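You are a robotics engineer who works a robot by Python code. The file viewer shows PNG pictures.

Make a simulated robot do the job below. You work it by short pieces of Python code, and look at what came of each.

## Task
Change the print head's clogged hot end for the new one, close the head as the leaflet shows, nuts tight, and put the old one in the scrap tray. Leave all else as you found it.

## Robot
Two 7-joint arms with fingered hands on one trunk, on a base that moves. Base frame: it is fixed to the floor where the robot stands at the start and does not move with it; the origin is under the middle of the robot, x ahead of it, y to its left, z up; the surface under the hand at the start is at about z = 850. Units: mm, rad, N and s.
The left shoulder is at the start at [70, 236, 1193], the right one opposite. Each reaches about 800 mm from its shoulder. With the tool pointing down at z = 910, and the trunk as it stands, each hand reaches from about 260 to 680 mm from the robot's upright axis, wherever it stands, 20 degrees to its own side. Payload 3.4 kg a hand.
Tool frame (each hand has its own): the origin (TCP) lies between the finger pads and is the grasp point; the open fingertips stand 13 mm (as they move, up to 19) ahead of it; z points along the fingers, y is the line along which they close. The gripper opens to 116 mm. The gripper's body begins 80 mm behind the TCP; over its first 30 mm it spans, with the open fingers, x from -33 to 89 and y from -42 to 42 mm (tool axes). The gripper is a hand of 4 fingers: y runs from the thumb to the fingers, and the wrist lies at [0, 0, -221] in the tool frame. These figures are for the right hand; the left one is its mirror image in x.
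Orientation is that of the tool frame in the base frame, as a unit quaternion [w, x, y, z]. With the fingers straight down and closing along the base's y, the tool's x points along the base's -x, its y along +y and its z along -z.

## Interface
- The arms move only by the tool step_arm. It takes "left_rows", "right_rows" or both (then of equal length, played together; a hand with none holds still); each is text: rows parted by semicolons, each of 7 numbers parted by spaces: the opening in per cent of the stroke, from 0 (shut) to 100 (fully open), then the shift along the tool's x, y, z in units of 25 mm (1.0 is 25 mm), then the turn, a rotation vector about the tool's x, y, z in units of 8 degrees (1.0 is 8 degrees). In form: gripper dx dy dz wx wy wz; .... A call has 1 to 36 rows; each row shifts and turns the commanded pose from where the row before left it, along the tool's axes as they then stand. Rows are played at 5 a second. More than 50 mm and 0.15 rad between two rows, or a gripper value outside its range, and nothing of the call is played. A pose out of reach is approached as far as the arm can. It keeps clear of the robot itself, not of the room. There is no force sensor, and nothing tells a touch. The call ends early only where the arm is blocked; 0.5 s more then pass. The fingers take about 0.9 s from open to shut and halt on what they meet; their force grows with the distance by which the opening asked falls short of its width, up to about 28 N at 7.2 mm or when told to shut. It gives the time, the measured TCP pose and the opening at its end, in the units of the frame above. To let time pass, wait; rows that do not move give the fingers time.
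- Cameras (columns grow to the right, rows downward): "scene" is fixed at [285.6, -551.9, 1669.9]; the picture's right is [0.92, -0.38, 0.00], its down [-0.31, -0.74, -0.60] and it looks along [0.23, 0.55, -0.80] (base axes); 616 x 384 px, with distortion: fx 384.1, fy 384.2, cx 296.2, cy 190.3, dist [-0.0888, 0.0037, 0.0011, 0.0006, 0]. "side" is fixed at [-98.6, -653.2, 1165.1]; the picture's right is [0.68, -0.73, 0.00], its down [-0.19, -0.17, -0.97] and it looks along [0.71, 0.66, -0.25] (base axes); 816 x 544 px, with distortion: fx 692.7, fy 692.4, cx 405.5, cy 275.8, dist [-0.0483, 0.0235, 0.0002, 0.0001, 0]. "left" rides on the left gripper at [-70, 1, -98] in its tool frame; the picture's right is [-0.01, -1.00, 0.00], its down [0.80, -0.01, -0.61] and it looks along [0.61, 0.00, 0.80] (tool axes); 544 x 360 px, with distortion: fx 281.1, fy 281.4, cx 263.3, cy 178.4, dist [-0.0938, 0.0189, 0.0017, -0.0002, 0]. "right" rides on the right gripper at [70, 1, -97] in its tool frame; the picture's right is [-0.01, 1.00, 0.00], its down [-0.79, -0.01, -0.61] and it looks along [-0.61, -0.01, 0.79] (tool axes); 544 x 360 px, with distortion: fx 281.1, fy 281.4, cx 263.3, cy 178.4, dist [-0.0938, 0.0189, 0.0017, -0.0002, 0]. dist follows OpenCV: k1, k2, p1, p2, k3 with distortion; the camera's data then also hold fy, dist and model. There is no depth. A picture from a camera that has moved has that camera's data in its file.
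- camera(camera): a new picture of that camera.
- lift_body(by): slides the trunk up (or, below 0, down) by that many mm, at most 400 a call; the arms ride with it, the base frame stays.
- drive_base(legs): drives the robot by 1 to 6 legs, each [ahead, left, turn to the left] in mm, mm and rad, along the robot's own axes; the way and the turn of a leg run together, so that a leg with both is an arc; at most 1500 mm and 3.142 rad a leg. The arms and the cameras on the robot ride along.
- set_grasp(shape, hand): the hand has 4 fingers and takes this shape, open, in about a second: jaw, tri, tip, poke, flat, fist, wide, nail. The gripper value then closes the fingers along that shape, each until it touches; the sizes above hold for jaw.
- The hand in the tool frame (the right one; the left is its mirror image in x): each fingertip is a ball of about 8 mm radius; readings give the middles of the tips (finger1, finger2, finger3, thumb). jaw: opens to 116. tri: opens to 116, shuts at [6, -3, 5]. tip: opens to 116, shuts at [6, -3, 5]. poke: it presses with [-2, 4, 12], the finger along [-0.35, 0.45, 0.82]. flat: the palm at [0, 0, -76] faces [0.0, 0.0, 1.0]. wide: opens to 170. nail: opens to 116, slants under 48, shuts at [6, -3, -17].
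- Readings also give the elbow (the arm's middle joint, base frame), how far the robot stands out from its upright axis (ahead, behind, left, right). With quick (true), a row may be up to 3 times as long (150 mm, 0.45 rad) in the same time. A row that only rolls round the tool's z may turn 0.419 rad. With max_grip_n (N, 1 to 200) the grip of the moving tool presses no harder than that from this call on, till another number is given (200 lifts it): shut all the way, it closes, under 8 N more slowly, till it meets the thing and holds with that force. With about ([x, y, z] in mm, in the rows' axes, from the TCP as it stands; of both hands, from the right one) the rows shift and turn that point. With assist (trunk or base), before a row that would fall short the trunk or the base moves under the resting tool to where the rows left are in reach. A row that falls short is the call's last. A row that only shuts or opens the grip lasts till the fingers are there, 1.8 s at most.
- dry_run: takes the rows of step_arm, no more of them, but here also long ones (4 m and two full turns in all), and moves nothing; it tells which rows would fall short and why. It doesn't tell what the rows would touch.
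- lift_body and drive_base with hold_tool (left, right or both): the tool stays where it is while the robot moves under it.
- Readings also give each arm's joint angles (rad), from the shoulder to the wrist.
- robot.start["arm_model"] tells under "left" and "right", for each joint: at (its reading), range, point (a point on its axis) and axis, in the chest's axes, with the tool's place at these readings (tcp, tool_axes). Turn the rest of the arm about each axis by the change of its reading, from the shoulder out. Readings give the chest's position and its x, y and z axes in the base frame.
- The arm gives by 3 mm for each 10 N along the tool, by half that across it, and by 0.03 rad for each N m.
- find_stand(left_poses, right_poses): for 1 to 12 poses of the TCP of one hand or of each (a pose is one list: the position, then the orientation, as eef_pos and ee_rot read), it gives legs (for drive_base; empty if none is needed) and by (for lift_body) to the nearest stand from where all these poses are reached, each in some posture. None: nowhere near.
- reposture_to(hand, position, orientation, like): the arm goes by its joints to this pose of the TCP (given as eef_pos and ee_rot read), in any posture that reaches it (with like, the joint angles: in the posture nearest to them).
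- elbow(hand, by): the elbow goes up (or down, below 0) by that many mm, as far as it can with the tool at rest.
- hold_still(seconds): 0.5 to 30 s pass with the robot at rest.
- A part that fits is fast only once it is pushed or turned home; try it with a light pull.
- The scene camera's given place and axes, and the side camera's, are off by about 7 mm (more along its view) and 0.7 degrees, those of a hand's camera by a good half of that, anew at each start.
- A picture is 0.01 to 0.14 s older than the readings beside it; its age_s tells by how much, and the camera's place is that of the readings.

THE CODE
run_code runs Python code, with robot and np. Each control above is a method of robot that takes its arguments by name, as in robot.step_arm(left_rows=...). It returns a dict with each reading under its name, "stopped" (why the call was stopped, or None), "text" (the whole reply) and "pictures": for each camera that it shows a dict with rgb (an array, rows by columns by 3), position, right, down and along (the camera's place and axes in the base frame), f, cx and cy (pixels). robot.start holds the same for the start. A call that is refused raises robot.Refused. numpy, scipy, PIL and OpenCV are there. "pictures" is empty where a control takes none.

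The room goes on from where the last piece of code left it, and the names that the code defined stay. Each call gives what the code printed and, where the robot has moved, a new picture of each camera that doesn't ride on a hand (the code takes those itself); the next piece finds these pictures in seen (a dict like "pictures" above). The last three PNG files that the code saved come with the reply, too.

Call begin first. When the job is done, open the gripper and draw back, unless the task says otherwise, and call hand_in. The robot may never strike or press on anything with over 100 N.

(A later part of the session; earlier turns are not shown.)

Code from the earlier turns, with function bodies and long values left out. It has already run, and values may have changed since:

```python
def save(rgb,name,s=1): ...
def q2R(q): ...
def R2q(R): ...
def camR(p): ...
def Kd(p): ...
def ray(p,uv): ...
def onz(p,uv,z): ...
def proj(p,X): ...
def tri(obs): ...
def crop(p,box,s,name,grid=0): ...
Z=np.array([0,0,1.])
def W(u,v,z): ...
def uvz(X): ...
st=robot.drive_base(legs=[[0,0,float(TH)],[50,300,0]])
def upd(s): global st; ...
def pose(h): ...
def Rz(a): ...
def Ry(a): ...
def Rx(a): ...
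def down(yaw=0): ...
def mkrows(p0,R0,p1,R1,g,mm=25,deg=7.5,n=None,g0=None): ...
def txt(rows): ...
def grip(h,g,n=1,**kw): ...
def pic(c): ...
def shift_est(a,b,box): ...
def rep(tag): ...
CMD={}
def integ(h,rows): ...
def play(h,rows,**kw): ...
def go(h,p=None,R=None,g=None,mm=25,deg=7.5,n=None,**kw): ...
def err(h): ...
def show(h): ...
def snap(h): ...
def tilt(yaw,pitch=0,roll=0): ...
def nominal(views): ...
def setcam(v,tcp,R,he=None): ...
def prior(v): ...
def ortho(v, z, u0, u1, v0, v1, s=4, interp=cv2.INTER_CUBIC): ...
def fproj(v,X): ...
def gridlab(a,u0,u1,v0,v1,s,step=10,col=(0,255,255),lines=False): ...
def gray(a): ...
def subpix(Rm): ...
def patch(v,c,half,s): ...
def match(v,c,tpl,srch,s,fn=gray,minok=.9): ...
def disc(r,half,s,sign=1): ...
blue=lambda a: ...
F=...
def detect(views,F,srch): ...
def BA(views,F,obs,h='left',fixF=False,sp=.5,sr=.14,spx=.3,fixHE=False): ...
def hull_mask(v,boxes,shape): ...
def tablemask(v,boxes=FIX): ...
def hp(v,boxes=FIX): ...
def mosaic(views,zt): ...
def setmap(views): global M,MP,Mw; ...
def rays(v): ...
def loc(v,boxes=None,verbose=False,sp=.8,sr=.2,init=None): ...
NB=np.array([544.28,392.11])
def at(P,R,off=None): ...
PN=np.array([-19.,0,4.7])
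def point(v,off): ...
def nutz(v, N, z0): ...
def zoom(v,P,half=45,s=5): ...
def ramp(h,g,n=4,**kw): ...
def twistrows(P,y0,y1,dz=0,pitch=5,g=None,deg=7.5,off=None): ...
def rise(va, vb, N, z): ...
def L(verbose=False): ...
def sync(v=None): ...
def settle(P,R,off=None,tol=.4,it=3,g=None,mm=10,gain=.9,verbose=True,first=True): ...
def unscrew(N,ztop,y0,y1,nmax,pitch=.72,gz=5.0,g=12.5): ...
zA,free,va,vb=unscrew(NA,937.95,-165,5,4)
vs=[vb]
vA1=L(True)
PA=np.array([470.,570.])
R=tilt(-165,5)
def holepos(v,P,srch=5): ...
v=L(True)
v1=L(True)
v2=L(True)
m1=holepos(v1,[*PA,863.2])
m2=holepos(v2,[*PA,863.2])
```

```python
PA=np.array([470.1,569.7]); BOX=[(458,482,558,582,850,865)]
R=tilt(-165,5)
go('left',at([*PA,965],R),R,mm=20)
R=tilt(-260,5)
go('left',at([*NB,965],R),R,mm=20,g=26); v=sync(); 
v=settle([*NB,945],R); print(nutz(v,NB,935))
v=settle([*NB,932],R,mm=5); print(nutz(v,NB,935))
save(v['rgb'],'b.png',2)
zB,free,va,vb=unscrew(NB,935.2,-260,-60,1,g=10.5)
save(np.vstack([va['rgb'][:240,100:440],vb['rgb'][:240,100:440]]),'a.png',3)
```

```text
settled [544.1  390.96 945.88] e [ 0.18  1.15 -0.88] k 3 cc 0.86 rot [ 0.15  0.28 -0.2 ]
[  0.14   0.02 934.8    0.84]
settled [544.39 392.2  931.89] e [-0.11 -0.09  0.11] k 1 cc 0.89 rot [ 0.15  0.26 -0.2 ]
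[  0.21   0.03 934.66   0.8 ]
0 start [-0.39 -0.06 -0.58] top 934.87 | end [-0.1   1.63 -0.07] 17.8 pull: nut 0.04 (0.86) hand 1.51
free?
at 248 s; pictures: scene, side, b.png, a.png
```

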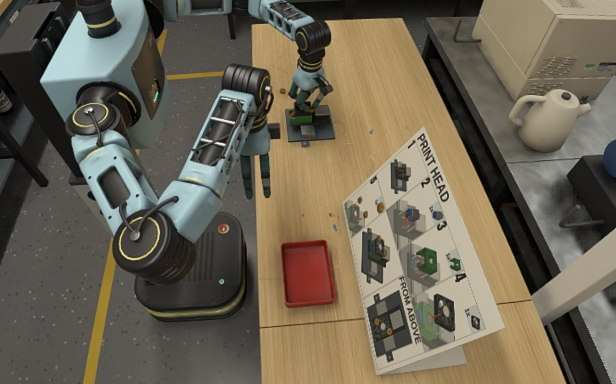

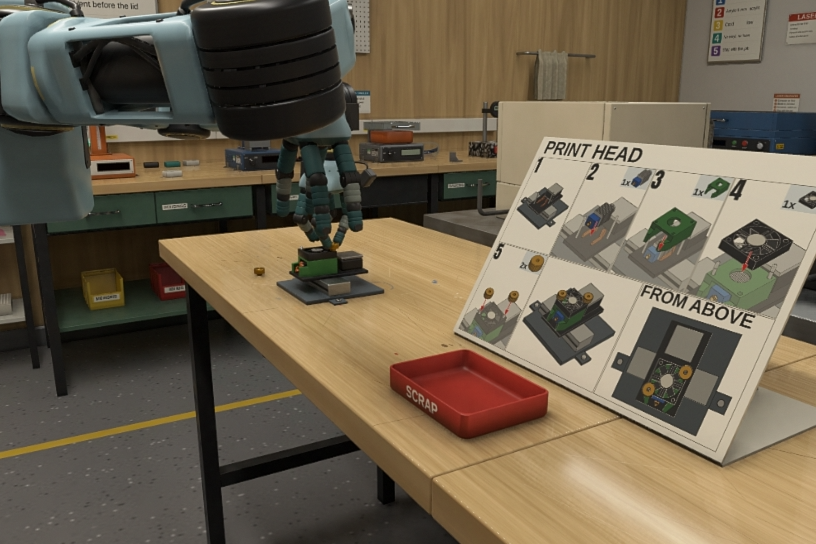

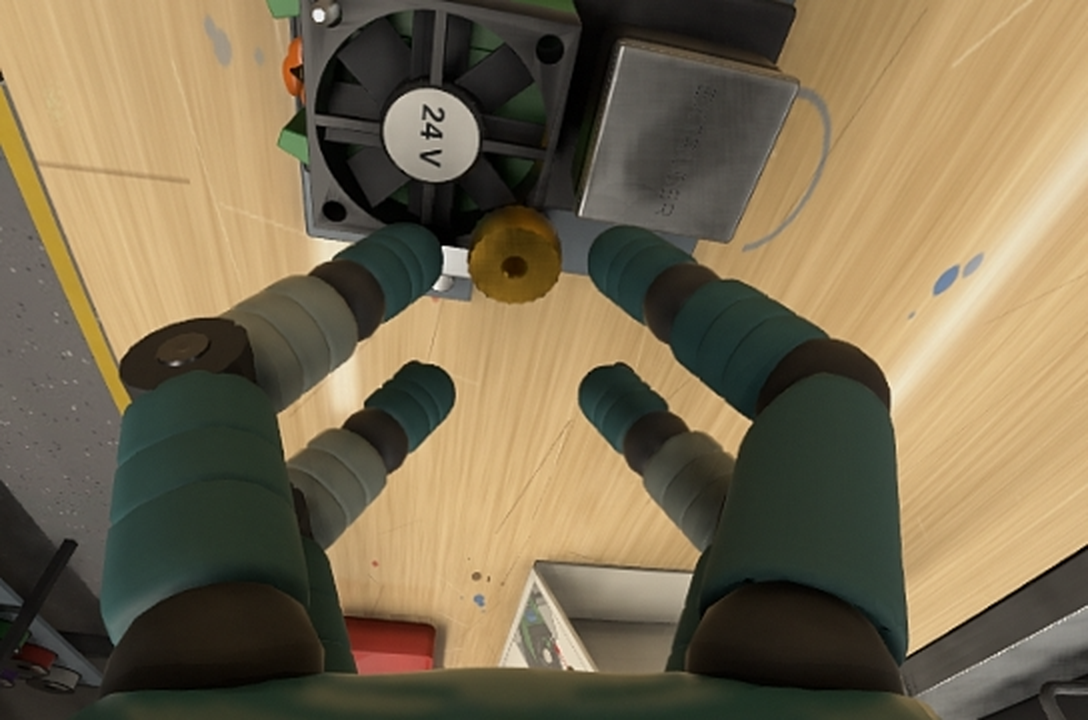

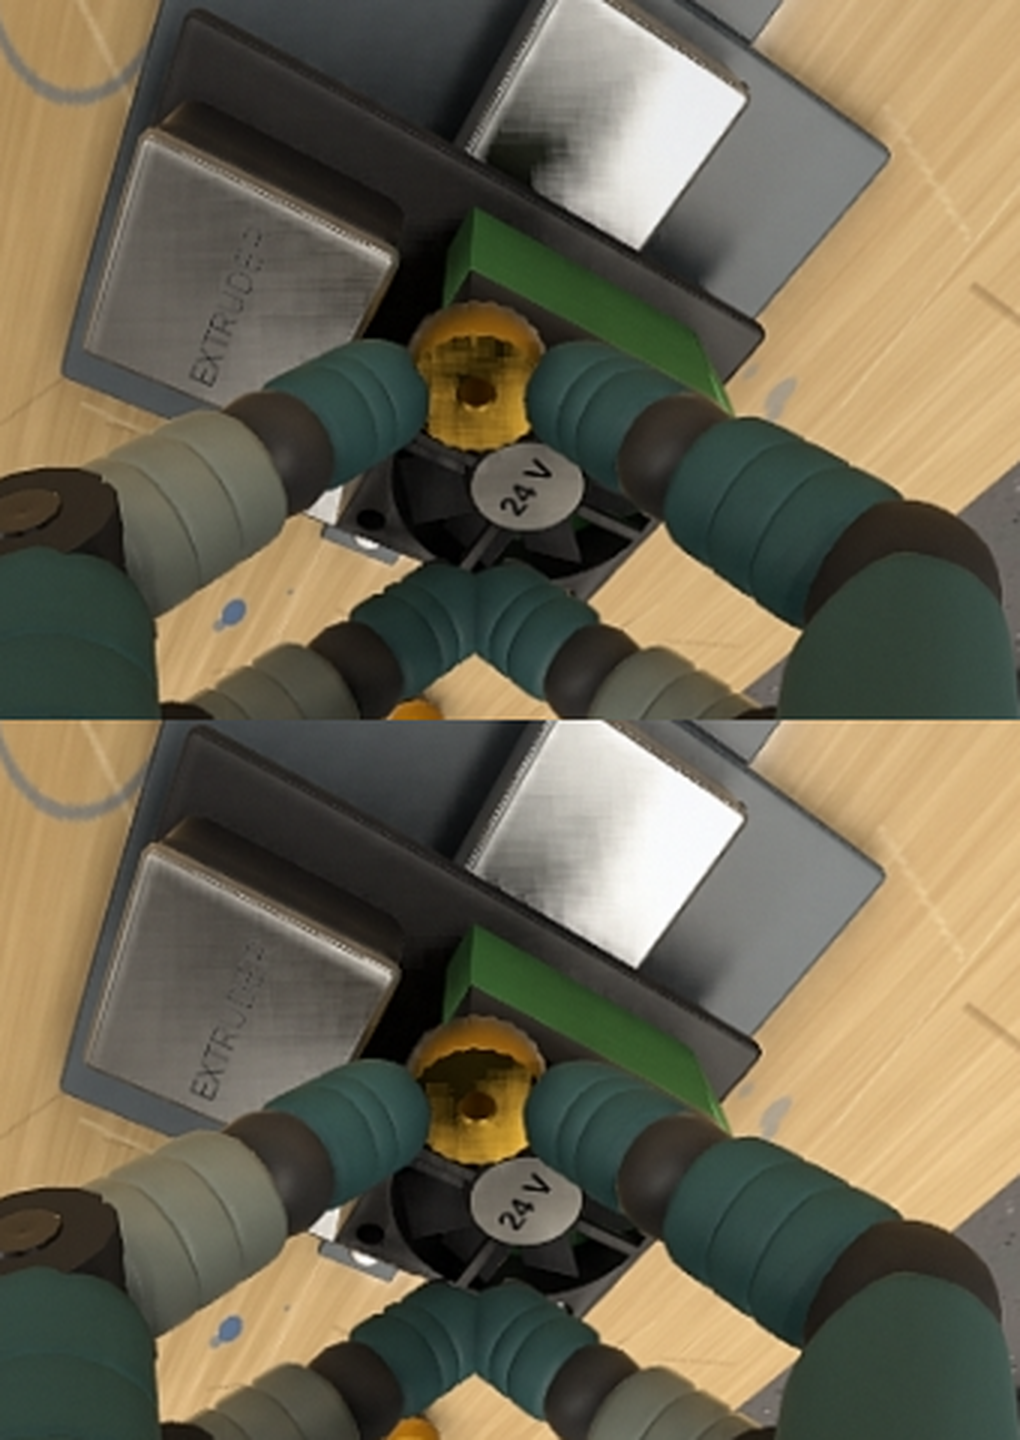

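```python
def unscrew(N,ztop,y0,y1,nmax,pitch=.72,gz=5.0,g=12.5,zfree=937.2):
    dz=pitch*abs(y1-y0)/360
    for i in range(nmax):
        zg=max(ztop-gz,931.6)
        v=settle([*N,zg],tilt(y0,5),tol=.6,it=2,verbose=False); nz=nutz(v,N,ztop); pp=point(v,PN)
        if nz is None or nz[3]<.7 or abs(nz[2]-ztop)>1 or abs(nz[:2]).max()>.8: print('odd',nz); return ztop,None,v,v
        ztop=.5*(ztop+nz[2])
        ramp('left',g,3)
        play('left',twistrows([*N,zg],y0,y1,dz,deg=8.4)); ztop+=dz
        va=vb=L()
        print(i,'start',pp-[*N,zg],'top %.2f'%nz[2],'| end',point(va,PN)-[*N,zg+dz],st['left_opening'])
        if ztop>zfree:
            go('left',CMD['left'][0]+Z*2.0); vb=L()
            rs=rise(va,vb,N,ztop); hr=(vb['ptcp']-va['ptcp'])[2]; print('   pull: nut %.2f (%.2f) hand %.2f'%(*rs,hr))
            if not rs[0]<.7 or rs[1]<.6:
                print('free?'); return ztop,True,va,vb
        ramp('left',25,2); v=sync()
        zg2=max(ztop-gz,931.6)
        play('left',twistrows([*N,zg2+.9],y1,y0,-.7,deg=8.4))
    return ztop,False,va,vb
ramp('left',25,2); sync(); play('left',twistrows([*NB,933],-60,-260,-.7,deg=8.4))
zB,free,va,vb=unscrew(NB,935.3,-260,-80,8)
save(np.vstack([va['rgb'][:240,100:440],vb['rgb'][:240,100:440]]),'a.png',3)
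```

```text
0 start [-0.33 -0.05 -0.41] top 935.01 | end [ 0.57  1.01 -0.72] 18.0
1 start [-0.03 -0.52  0.52] top 935.55 | end [ 0.45  0.34 -0.85] 16.0
2 start [-0.05  0.07 -0.05] top 935.70 | end [-0.06  1.22 -1.04] 14.9
3 start [ 0.16  0.33 -0.72] top 935.99 | end [ 0.32  0.62 -0.97] 16.0
4 start [-0.06 -0.39 -0.49] top 936.29 | end [0.43 0.63 0.19] 16.8
5 start [0.06 0.21 0.79] top 936.56 | end [0.59 0.74 0.05] 17.8
6 start [ 0.16 -0.11  1.44] top 937.28 | end [ 0.51  0.92 -0.29] 17.5
   pull: nut -0.04 (0.94) hand 0.63
7 start [-0.24  0.72 -0.4 ] top 936.76 | end [0.59 0.57 0.  ] 15.7
   pull: nut 1.05 (0.84) hand 1.48
free?
at 370 s; pictures: scene, side, a.png
```

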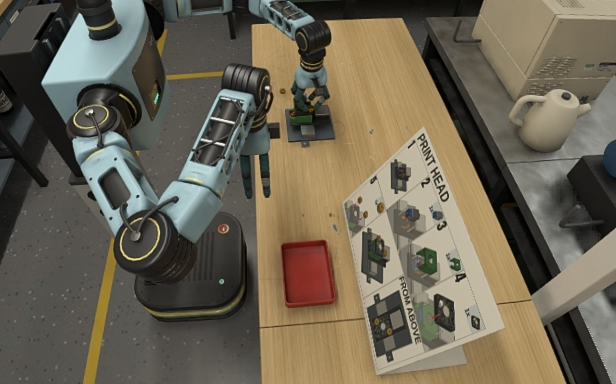

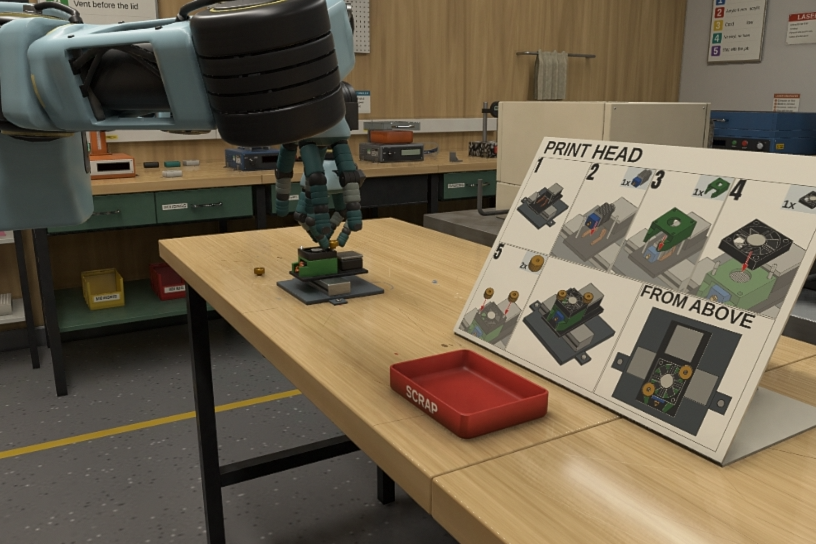

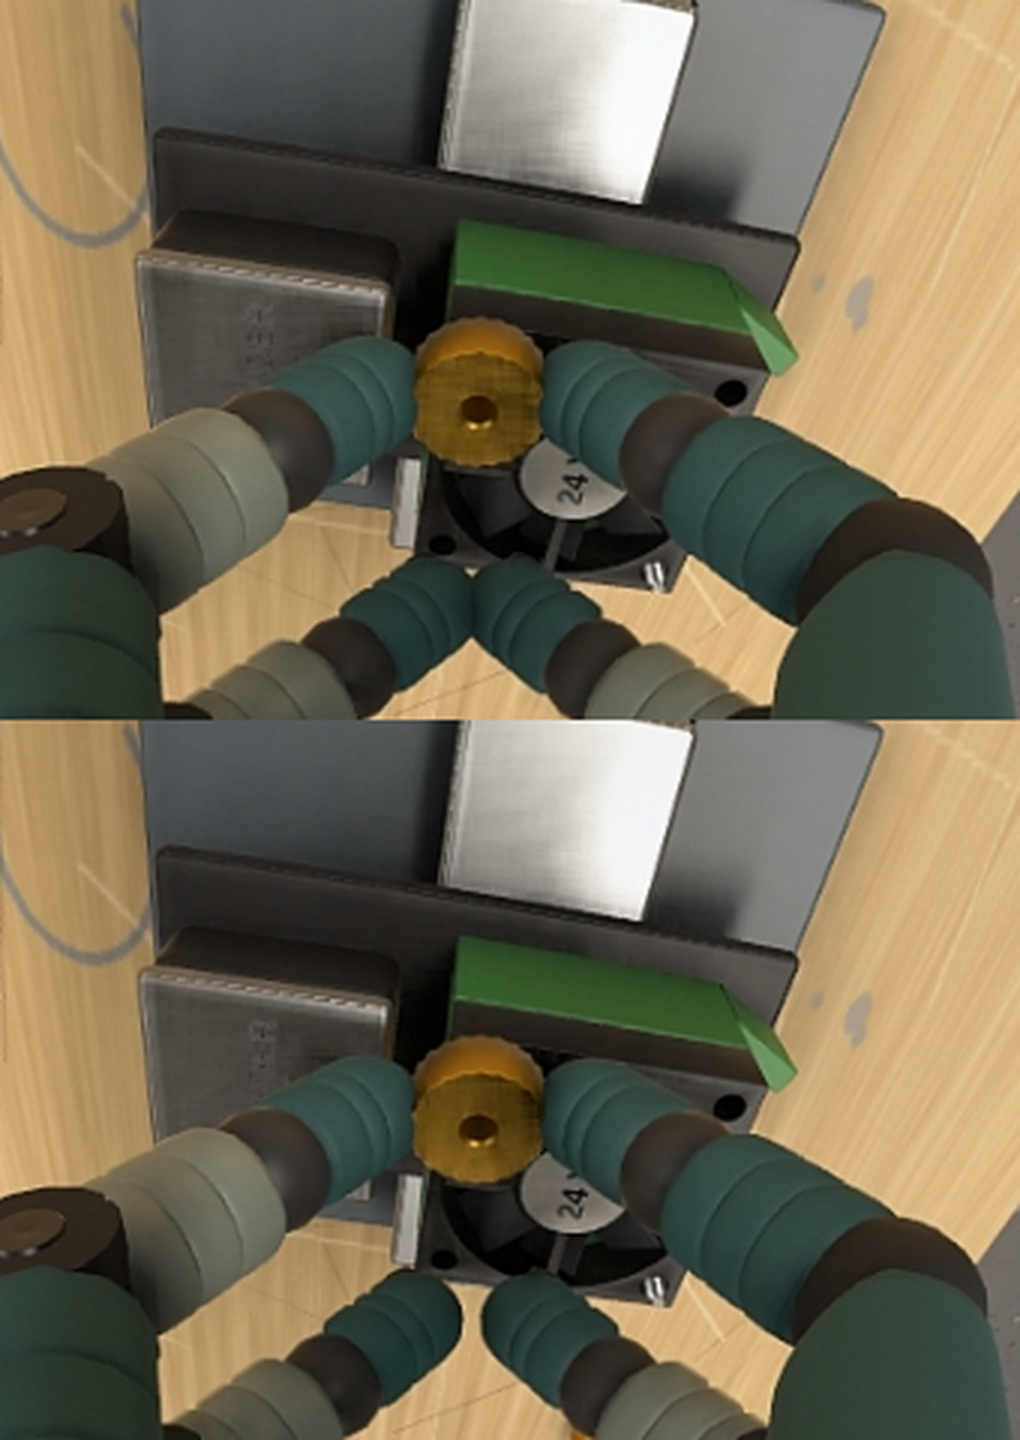

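```python
vs=[vb]
for k in range(2):
    go('left',CMD['left'][0]+Z*2.2); v=L(True); print(point(v,PN),st['left_opening'],st['left_fingertips']); vs.append(v)
save(np.vstack([v['rgb'][40:200,160:400] for v in vs]),'a.png',3)
```

```text
loc [540.9  411.69 942.15] -cmd [-0.15  1.35 -1.24] [-0.2  -0.04 -0.03] -read [ 0.08  0.62 -0.65] cc 0.92 n 11871 sd [0.04 0.04 0.03]
[544.11 393.43 935.88] 15.8 [[-18.3, 14.4, 4.3], [19.1, 9.6, 3.0], [18.7, -8.8, 2.6], [-17.6, -16.0, 4.2]]
loc [541.2  411.53 944.71] -cmd [ 0.15  1.19 -0.88] [-0.21 -0.03 -0.04] -read [-0.94  0.98 -1.39] cc 0.92 n 11786 sd [0.04 0.04 0.03]
[544.4  393.27 938.44] 15.9 [[-18.3, 14.4, 4.3], [19.4, 9.1, 2.7], [18.9, -8.0, 2.2], [-17.6, -16.0, 4.2]]
at 372 s; pictures: scene, side, a.png
```

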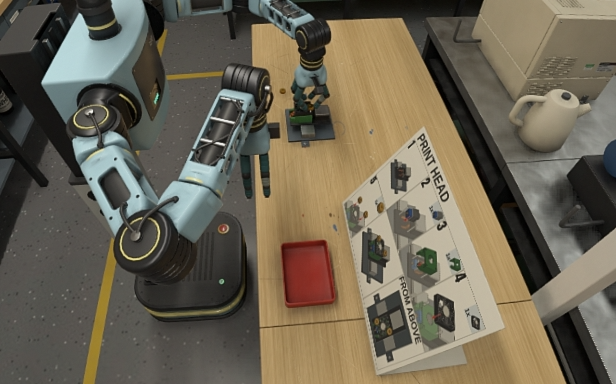

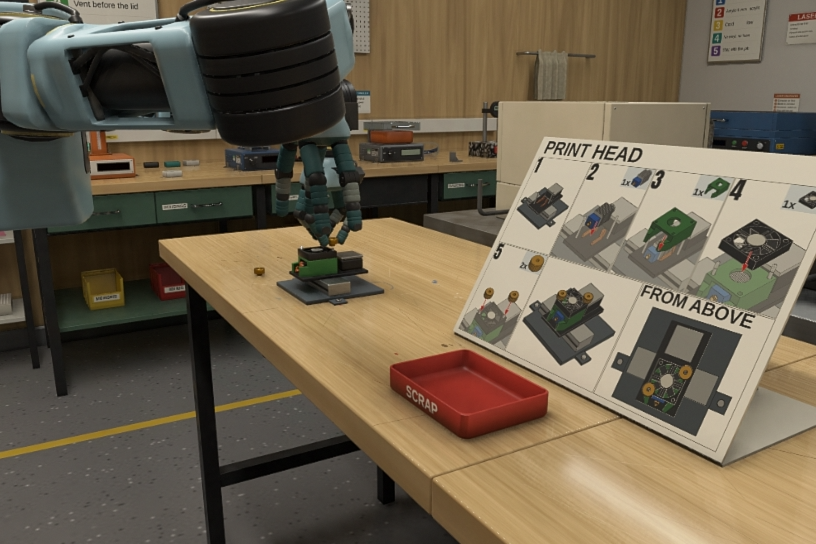

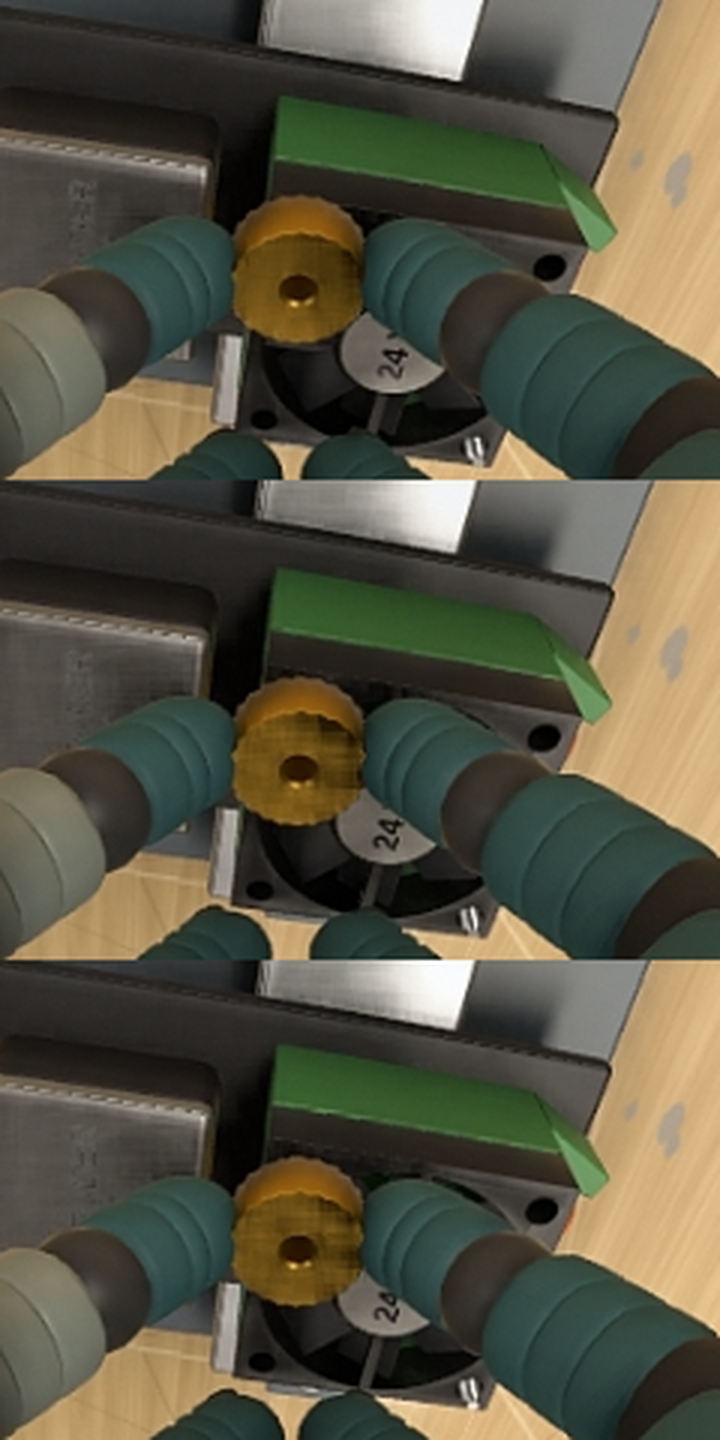

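```python
sync()
go('left',CMD['left'][0]+Z*25,mm=8); vB1=L()
PB=np.array([470.,640.]); R=tilt(-165,5)
go('left',at([*PB,960],R),R,mm=15); sync()
v=settle([*PB,870],R,mm=15,it=1,tol=.8); print(st['left_opening'])
go('left',at([*PB,858.0],R),R,mm=4); v=L(True); print(point(v,PN),st['left_opening'],st['left_fingertips'])
ramp('left',26,4); v1=L(True)
sync(v1); go('left',CMD['left'][0]+Z*60,mm=10); v2=L(True)
m1=holepos(v1,[*PB,863.2]);m2=holepos(v2,[*PB,863.2]); print(m1,m2)
save(np.vstack([x['rgb'][0:200,100:440] for x in (vB1,v1,v2)]),'a.png',2.5)
```

```text
settled [469.92 639.27 868.48] e [0.08 0.73 1.52] k 1 cc 0.60 rot [-0.18  0.52  0.24]
15.9
loc [488.88 644.51 865.48] -cmd [ 0.99 -0.29  1.14] [-0.16  0.56  0.24] -read [0.36 3.07 0.48] cc 0.62 n 21766 sd [0.03 0.05 0.05]
[470.95 639.62 859.34] 15.9 [[-18.3, 14.4, 4.3], [19.3, 8.3, 1.1], [19.9, -6.9, 1.6], [-17.6, -16.0, 4.2]]
loc [488.94 644.27 864.46] -cmd [ 1.05 -0.53  0.12] [-0.18  0.54  0.24] -read [ 0.27  2.99 -0.04] cc 0.67 n 21879 sd [0.03 0.05 0.05]
loc [488.86 643.53 925.35] -cmd [-0.08 -0.74  0.88] [-0.12  0.47  0.26] -read [0.39 2.94 1.05] cc 0.81 n 17147 sd [0.03 0.05 0.07]
(array([470.88, 642.47, 863.2 ]), array([264.  , 136.68]), np.float32(0.8406511)) (array([470.74, 641.52, 863.2 ]), array([263.29,  78.57]), np.float32(0.8859427))
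at 385 s; pictures: scene, side, a.png
```

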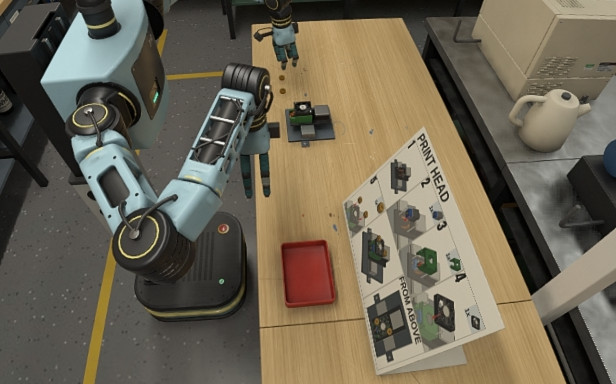

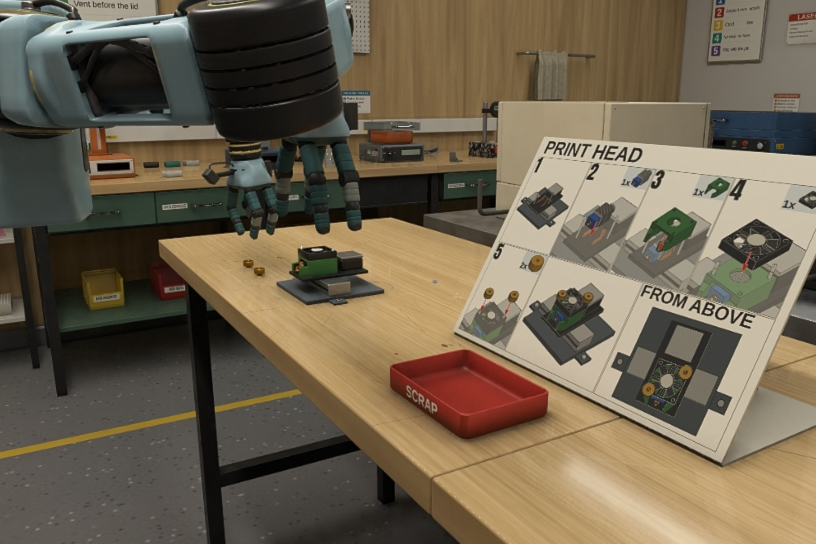

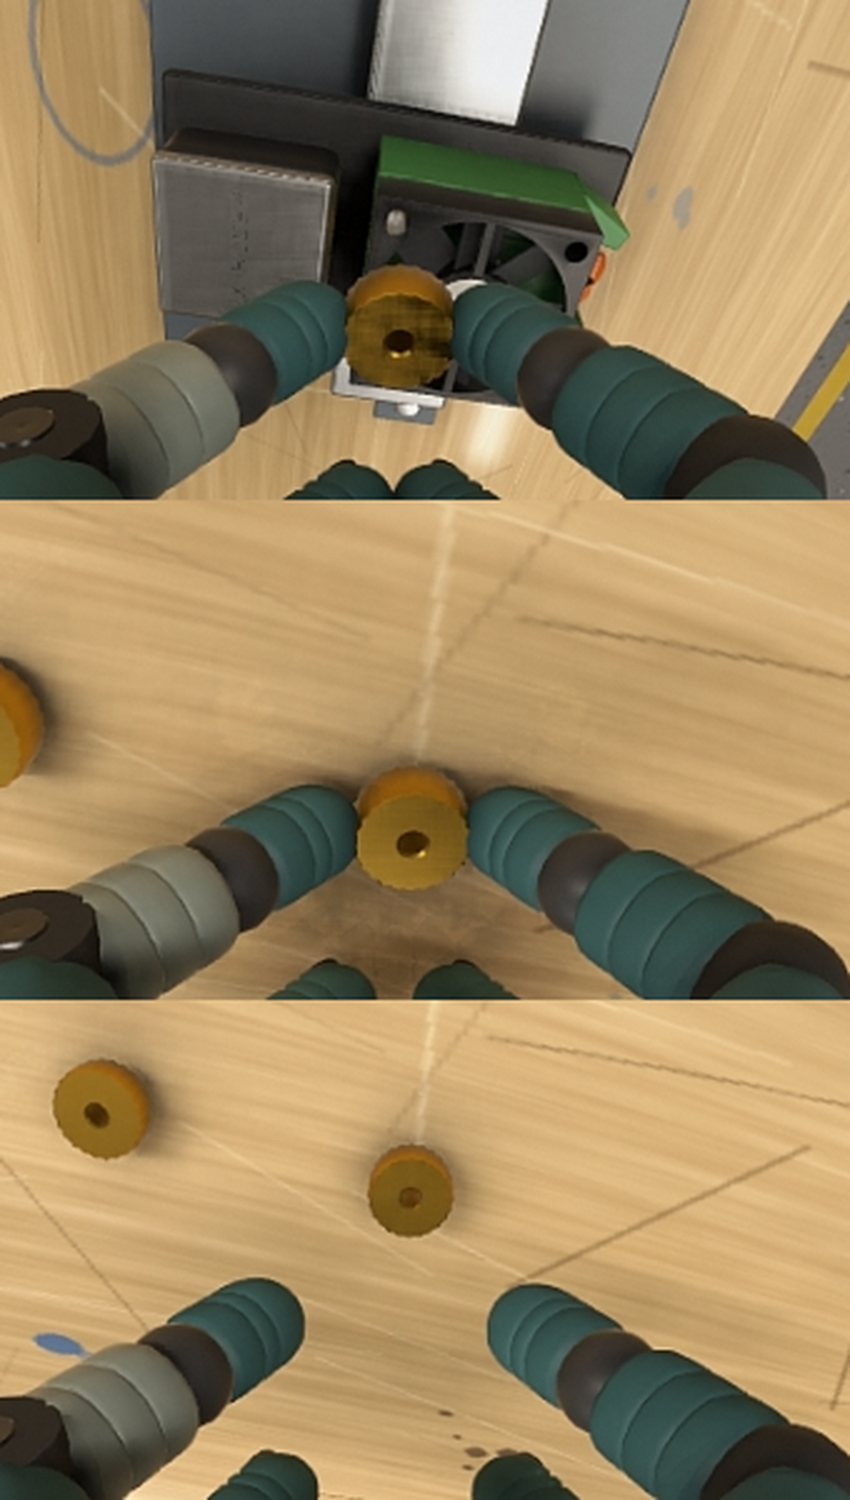

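```python
PB=np.array([470.7,641.5]); BOX=[(458,482,558,582,850,865),(458,483,629,654,850,865)]
def survey(yaws,z,c=(524,412),g=100,pitch=0):
    out=[]
    for y in yaws:
        go('left',W(*c,z),tilt(y,pitch),g=g,mm=20); out.append(sync())
    return out
go('left',CMD['left'][0]+Z*45,mm=20)
SV1=survey([-180,-250,-135,-90,-20],965)
for v in SV1: print(uvz(v['ptcp']),uvz(v['ptcp']-v['tcp']),v['cc'])
ims=[gridlab(ortho(v,922.4,490,560,377,447,7)[0],490,560,377,447,7) for v in SV1]
save(np.vstack([np.hstack(ims[:3]),np.hstack(ims[3:]+[ims[0]*0])]),'a.png')
```

```text
[523.04 408.54 966.56] [-0.1  -0.39 -0.54] 0.8871238956269742
[523.7  412.39 964.85] [ 0.15 -0.23 -0.25] 0.896537317149184
[524.71 412.93 963.71] [-0.37 -0.8  -0.19] 0.8618048203406332
[523.07 413.21 965.32] [-0.39 -0.01  0.82] 0.9120965502746534
[524.28 410.88 965.11] [-0.37  0.42 -0.19] 0.8683637442493526
at 400 s; pictures: scene, side, a.png
```

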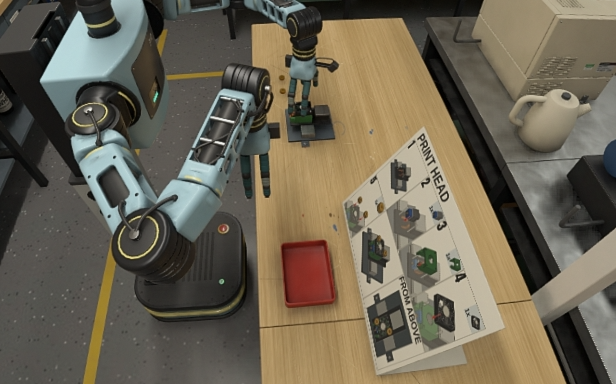

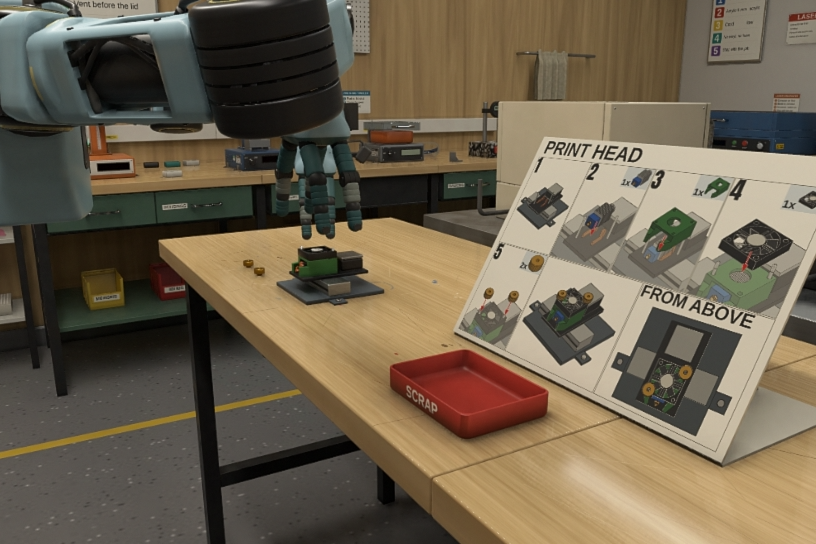

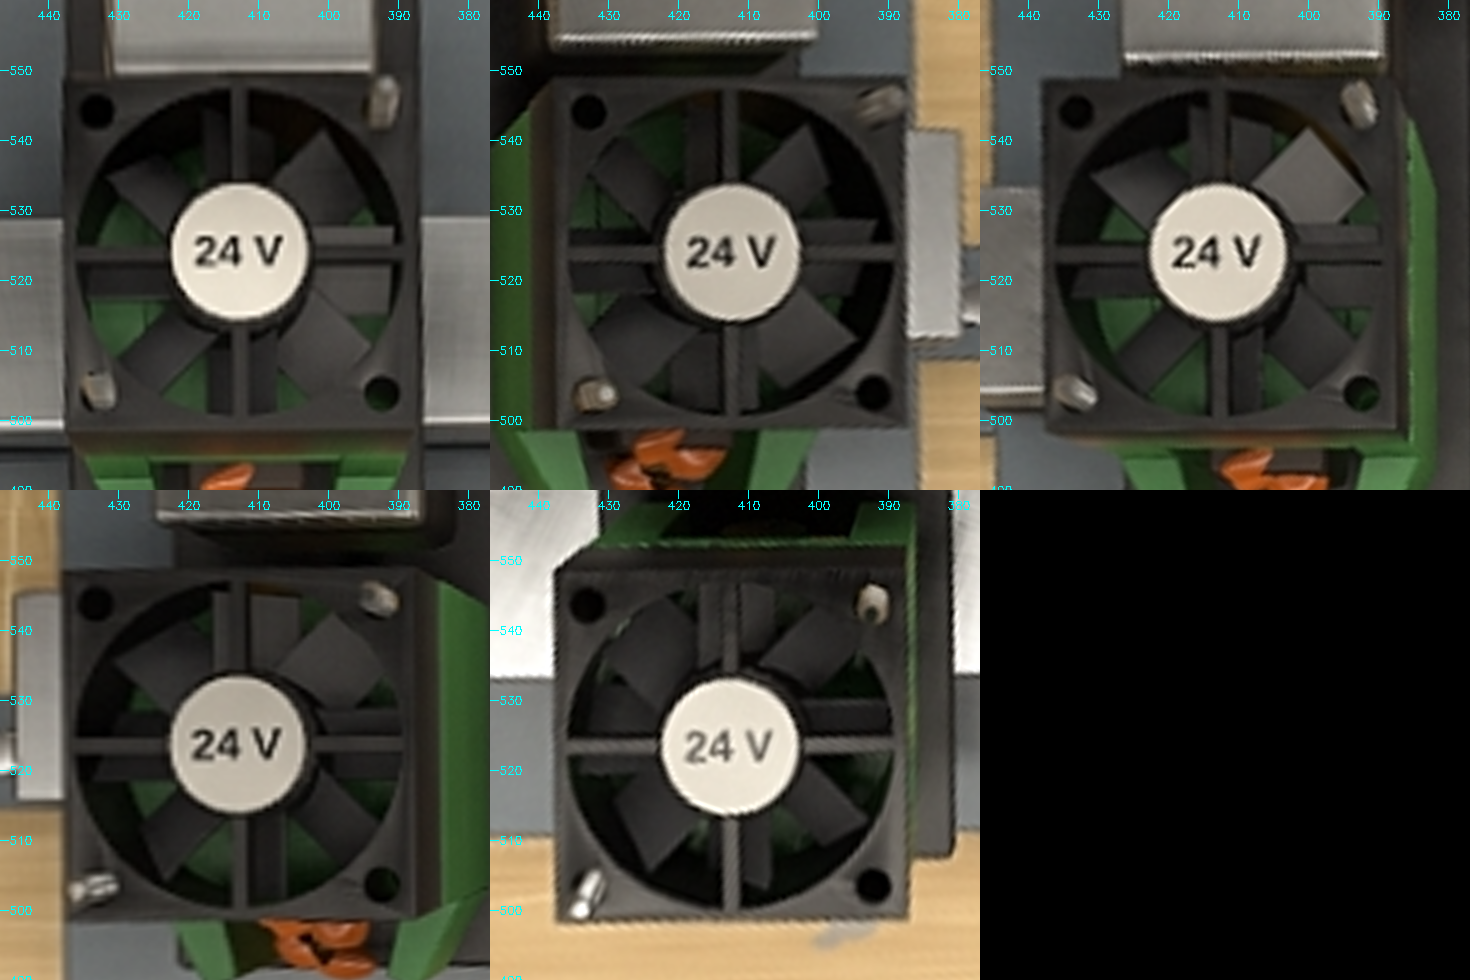

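```python
PC=np.array([0,0,4.7])
def opento(g,n=3,h='left'):
    ramp(h,g,n)
    for k in range(6):
        if st[h+'_opening']>g*1.16-2.5: break
        grip(h,g,2)
    else: print('did not open',st[h+'_opening'])
FC=np.array([523.9,412.6]); R=down(-180)
go('left',at([*FC,955],R,PC),R,g=57); sync()
settle([*FC,935],R,PC,it=1,tol=.6)
v=settle([*FC,918.3],R,PC,mm=6,tol=.45); vF0=v
print(st['left_opening'],st['left_fingertips'])
save(v['rgb'],'a.png',2)
```

```text
settled [523.34 412.16 934.48] e [0.56 0.44 0.52] k 0 cc 0.87 rot [0.07 0.41 0.02]
settled [523.55 412.4  917.91] e [0.35 0.2  0.39] k 2 cc 0.90 rot [0.04 0.43 0.03]
66.5 [[-18.9, 41.2, 5.6], [19.5, 41.5, 5.4], [19.6, -40.5, 5.0], [-18.0, -40.6, 4.2]]
at 409 s; pictures: scene, side, a.png
```

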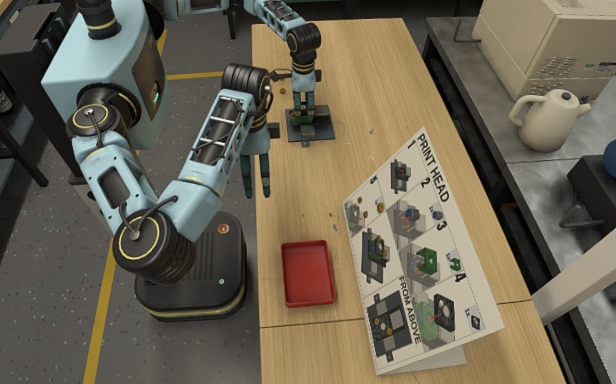

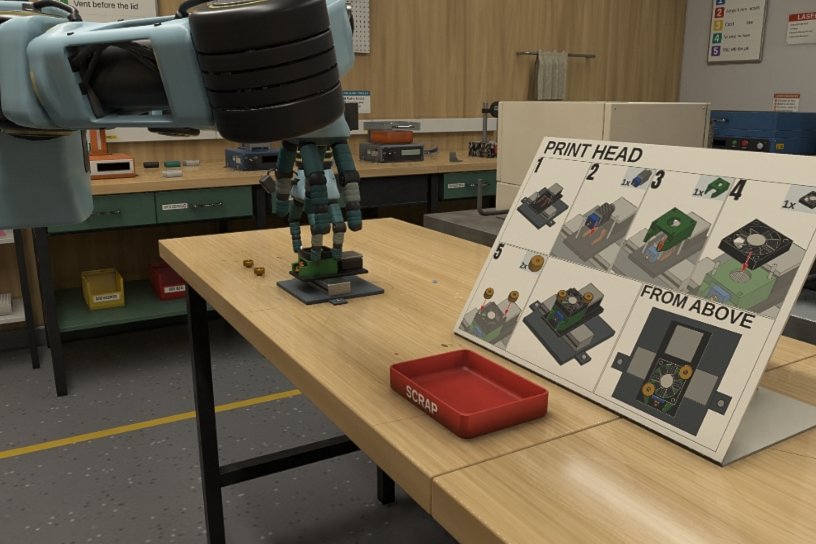

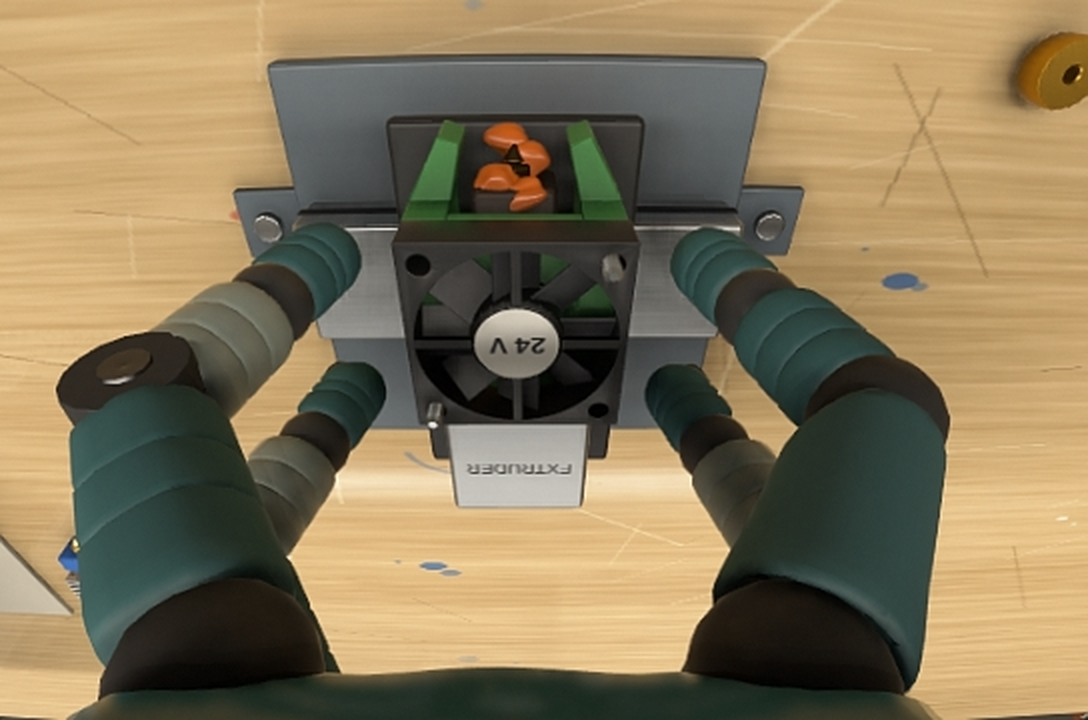

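```python
ramp('left',46,3); ramp('left',38,4); grip('left',38,2); print(st['left_opening'],st['left_fingertips'])
vF1=L(True); vs=[vF1]
for dz in (4,6,12):
    go('left',CMD['left'][0]+Z*dz,mm=2); v=L(True); vs.append(v); print(st['left_opening'],st['left_fingertips'])
vF2=v
save(np.vstack([np.hstack([x['rgb'][20:240,140:380] for x in vs[i:i+2]]) for i in (0,2)]),'a.png',2.7)
```

```text
46.2 [[-18.8, 31.3, 5.0], [18.9, 31.1, 3.1], [19.1, -31.3, 5.5], [-18.1, -30.6, 3.1]]
loc [523.66 412.35 922.66] -cmd [-0.06 -0.15 -0.15] [0.04 0.43 0.02] -read [ 0.79  0.57 -0.34] cc 0.91 n 15510 sd [0.02 0.05 0.04]
loc [523.82 412.19 925.92] -cmd [ 0.1  -0.31 -0.88] [0.03 0.42 0.05] -read [-0.17 -0.36 -0.78] cc 0.90 n 15130 sd [0.03 0.05 0.05]
46.2 [[-18.8, 31.3, 5.0], [18.9, 31.1, 3.1], [19.1, -31.3, 5.5], [-18.1, -30.6, 3.1]]
loc [523.53 411.89 931.93] -cmd [-0.19 -0.61 -0.88] [0.06 0.39 0.04] -read [ 0.41 -0.07  0.33] cc 0.91 n 15393 sd [0.03 0.05 0.05]
46.2 [[-18.8, 31.3, 5.0], [18.9, 31.1, 3.1], [19.1, -31.3, 5.5], [-18.1, -30.6, 3.1]]
loc [524.12 411.55 943.83] -cmd [ 0.4  -0.95 -0.98] [0.04 0.42 0.03] -read [-0.48 -0.04 -0.67] cc 0.90 n 15617 sd [0.03 0.05 0.05]
46.2 [[-18.8, 31.3, 5.0], [18.9, 31.1, 3.1], [19.1, -31.3, 5.5], [-18.1, -30.6, 3.1]]
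at 416 s; pictures: scene, side, a.png
```

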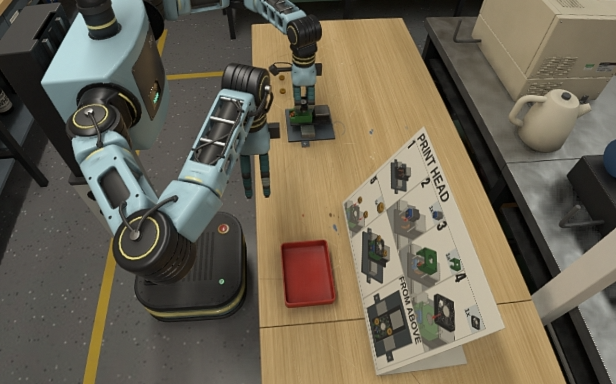

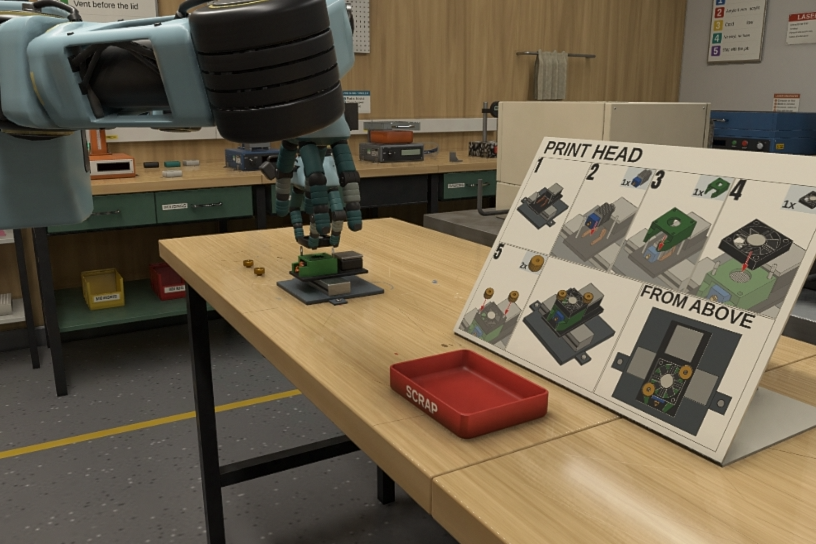

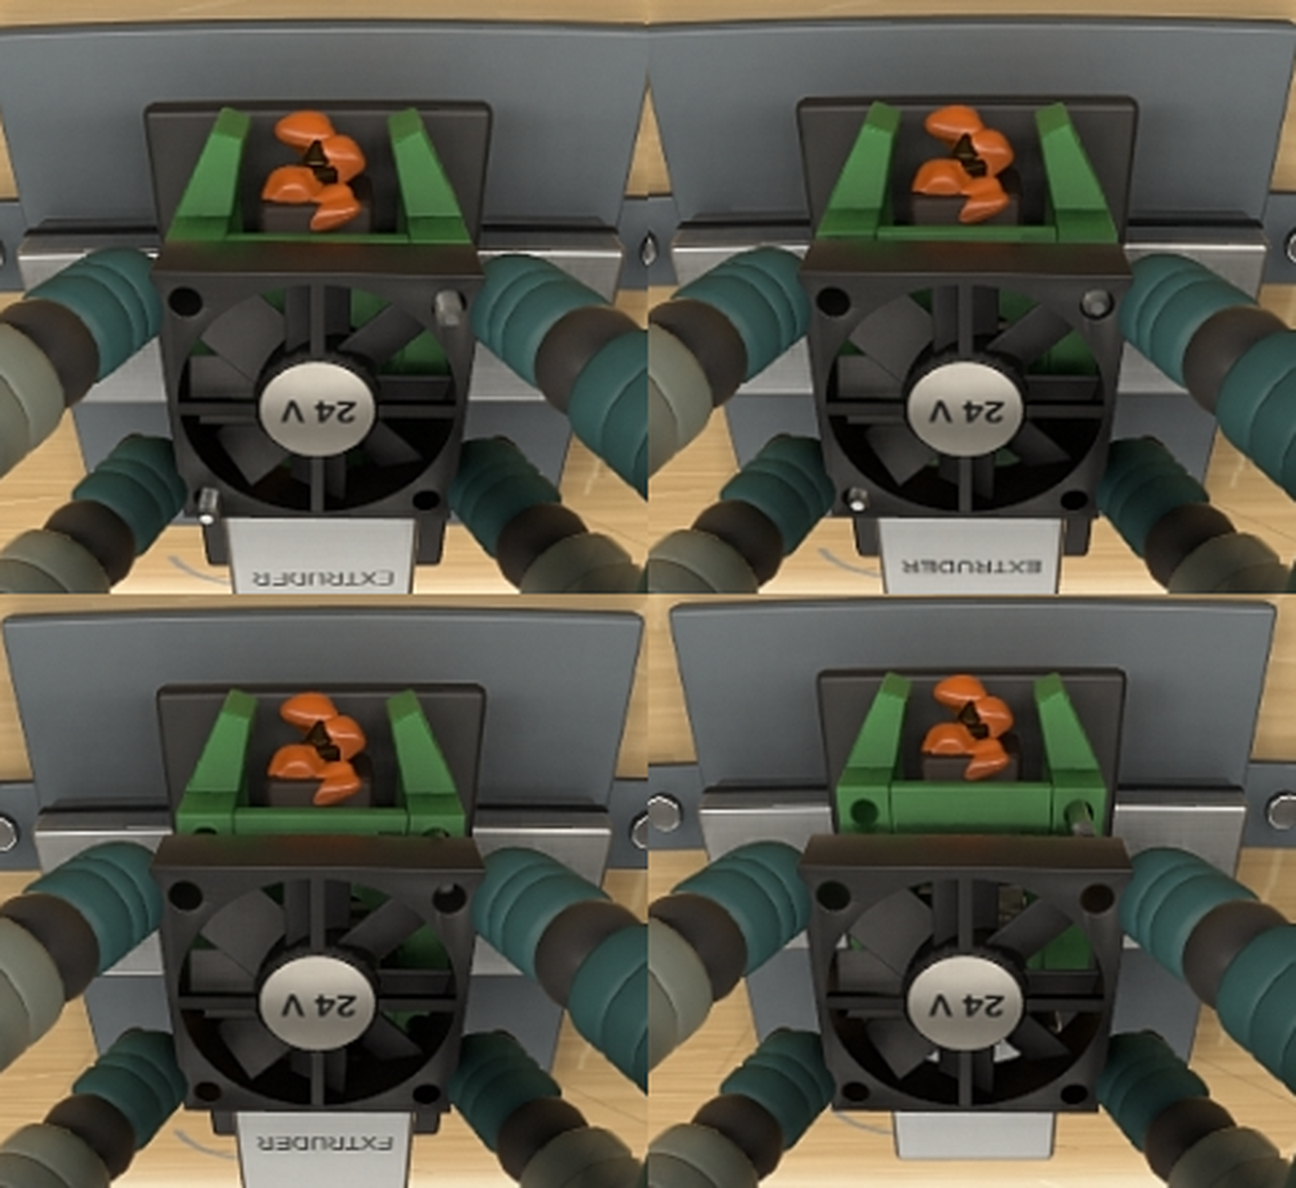

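```python
sync(); R=down(-180)
go('left',at([*FC,960],R,PC),R,mm=10)
PF=np.array([572.,565.])
go('left',at([*PF,960],R,PC),R,mm=15)
go('left',at([*PF,875],R,PC),R,mm=15); sync()
v=settle([*PF,866],R,PC,it=1,tol=.8,mm=5)
go('left',at([*PF,857.4],R,PC),R,mm=3); v=L(True); print(point(v,PC),st['left_opening'],st['left_fingertips'])
opento(55,6); v1=sync(); print(point(v1,PC))
go('left',CMD['left'][0]+Z*60,mm=10); v2=L(True)
save(np.vstack([x['rgb'][0:240,100:440] for x in (v,v1,v2)]),'a.png',2)
```

```text
settled [571.36 565.35 866.21] e [ 0.64 -0.35 -0.21] k 1 cc 0.71 rot [-0.05  0.2   0.02]
loc [571.89 564.89 863.37] -cmd [-0.11 -0.11  1.27] [-0.07  0.26 -0.03] -read [ 1.14  1.12 -0.23] cc 0.72 n 20109 sd [0.03 0.04 0.06]
[571.87 564.88 858.67] 46.2 [[-18.8, 31.3, 5.0], [18.9, 31.1, 3.1], [19.1, -31.3, 5.5], [-18.1, -30.6, 3.1]]
did not open 50.9
[571.81 564.52 858.14]
loc [572.48 564.65 922.09] -cmd [ 0.65  0.12 -0.75] [ 0.    0.19 -0.  ] -read [ 0.84  1.02 -0.31] cc 0.79 n 17040 sd [0.04 0.06 0.07]
at 432 s; pictures: scene, side, a.png
```

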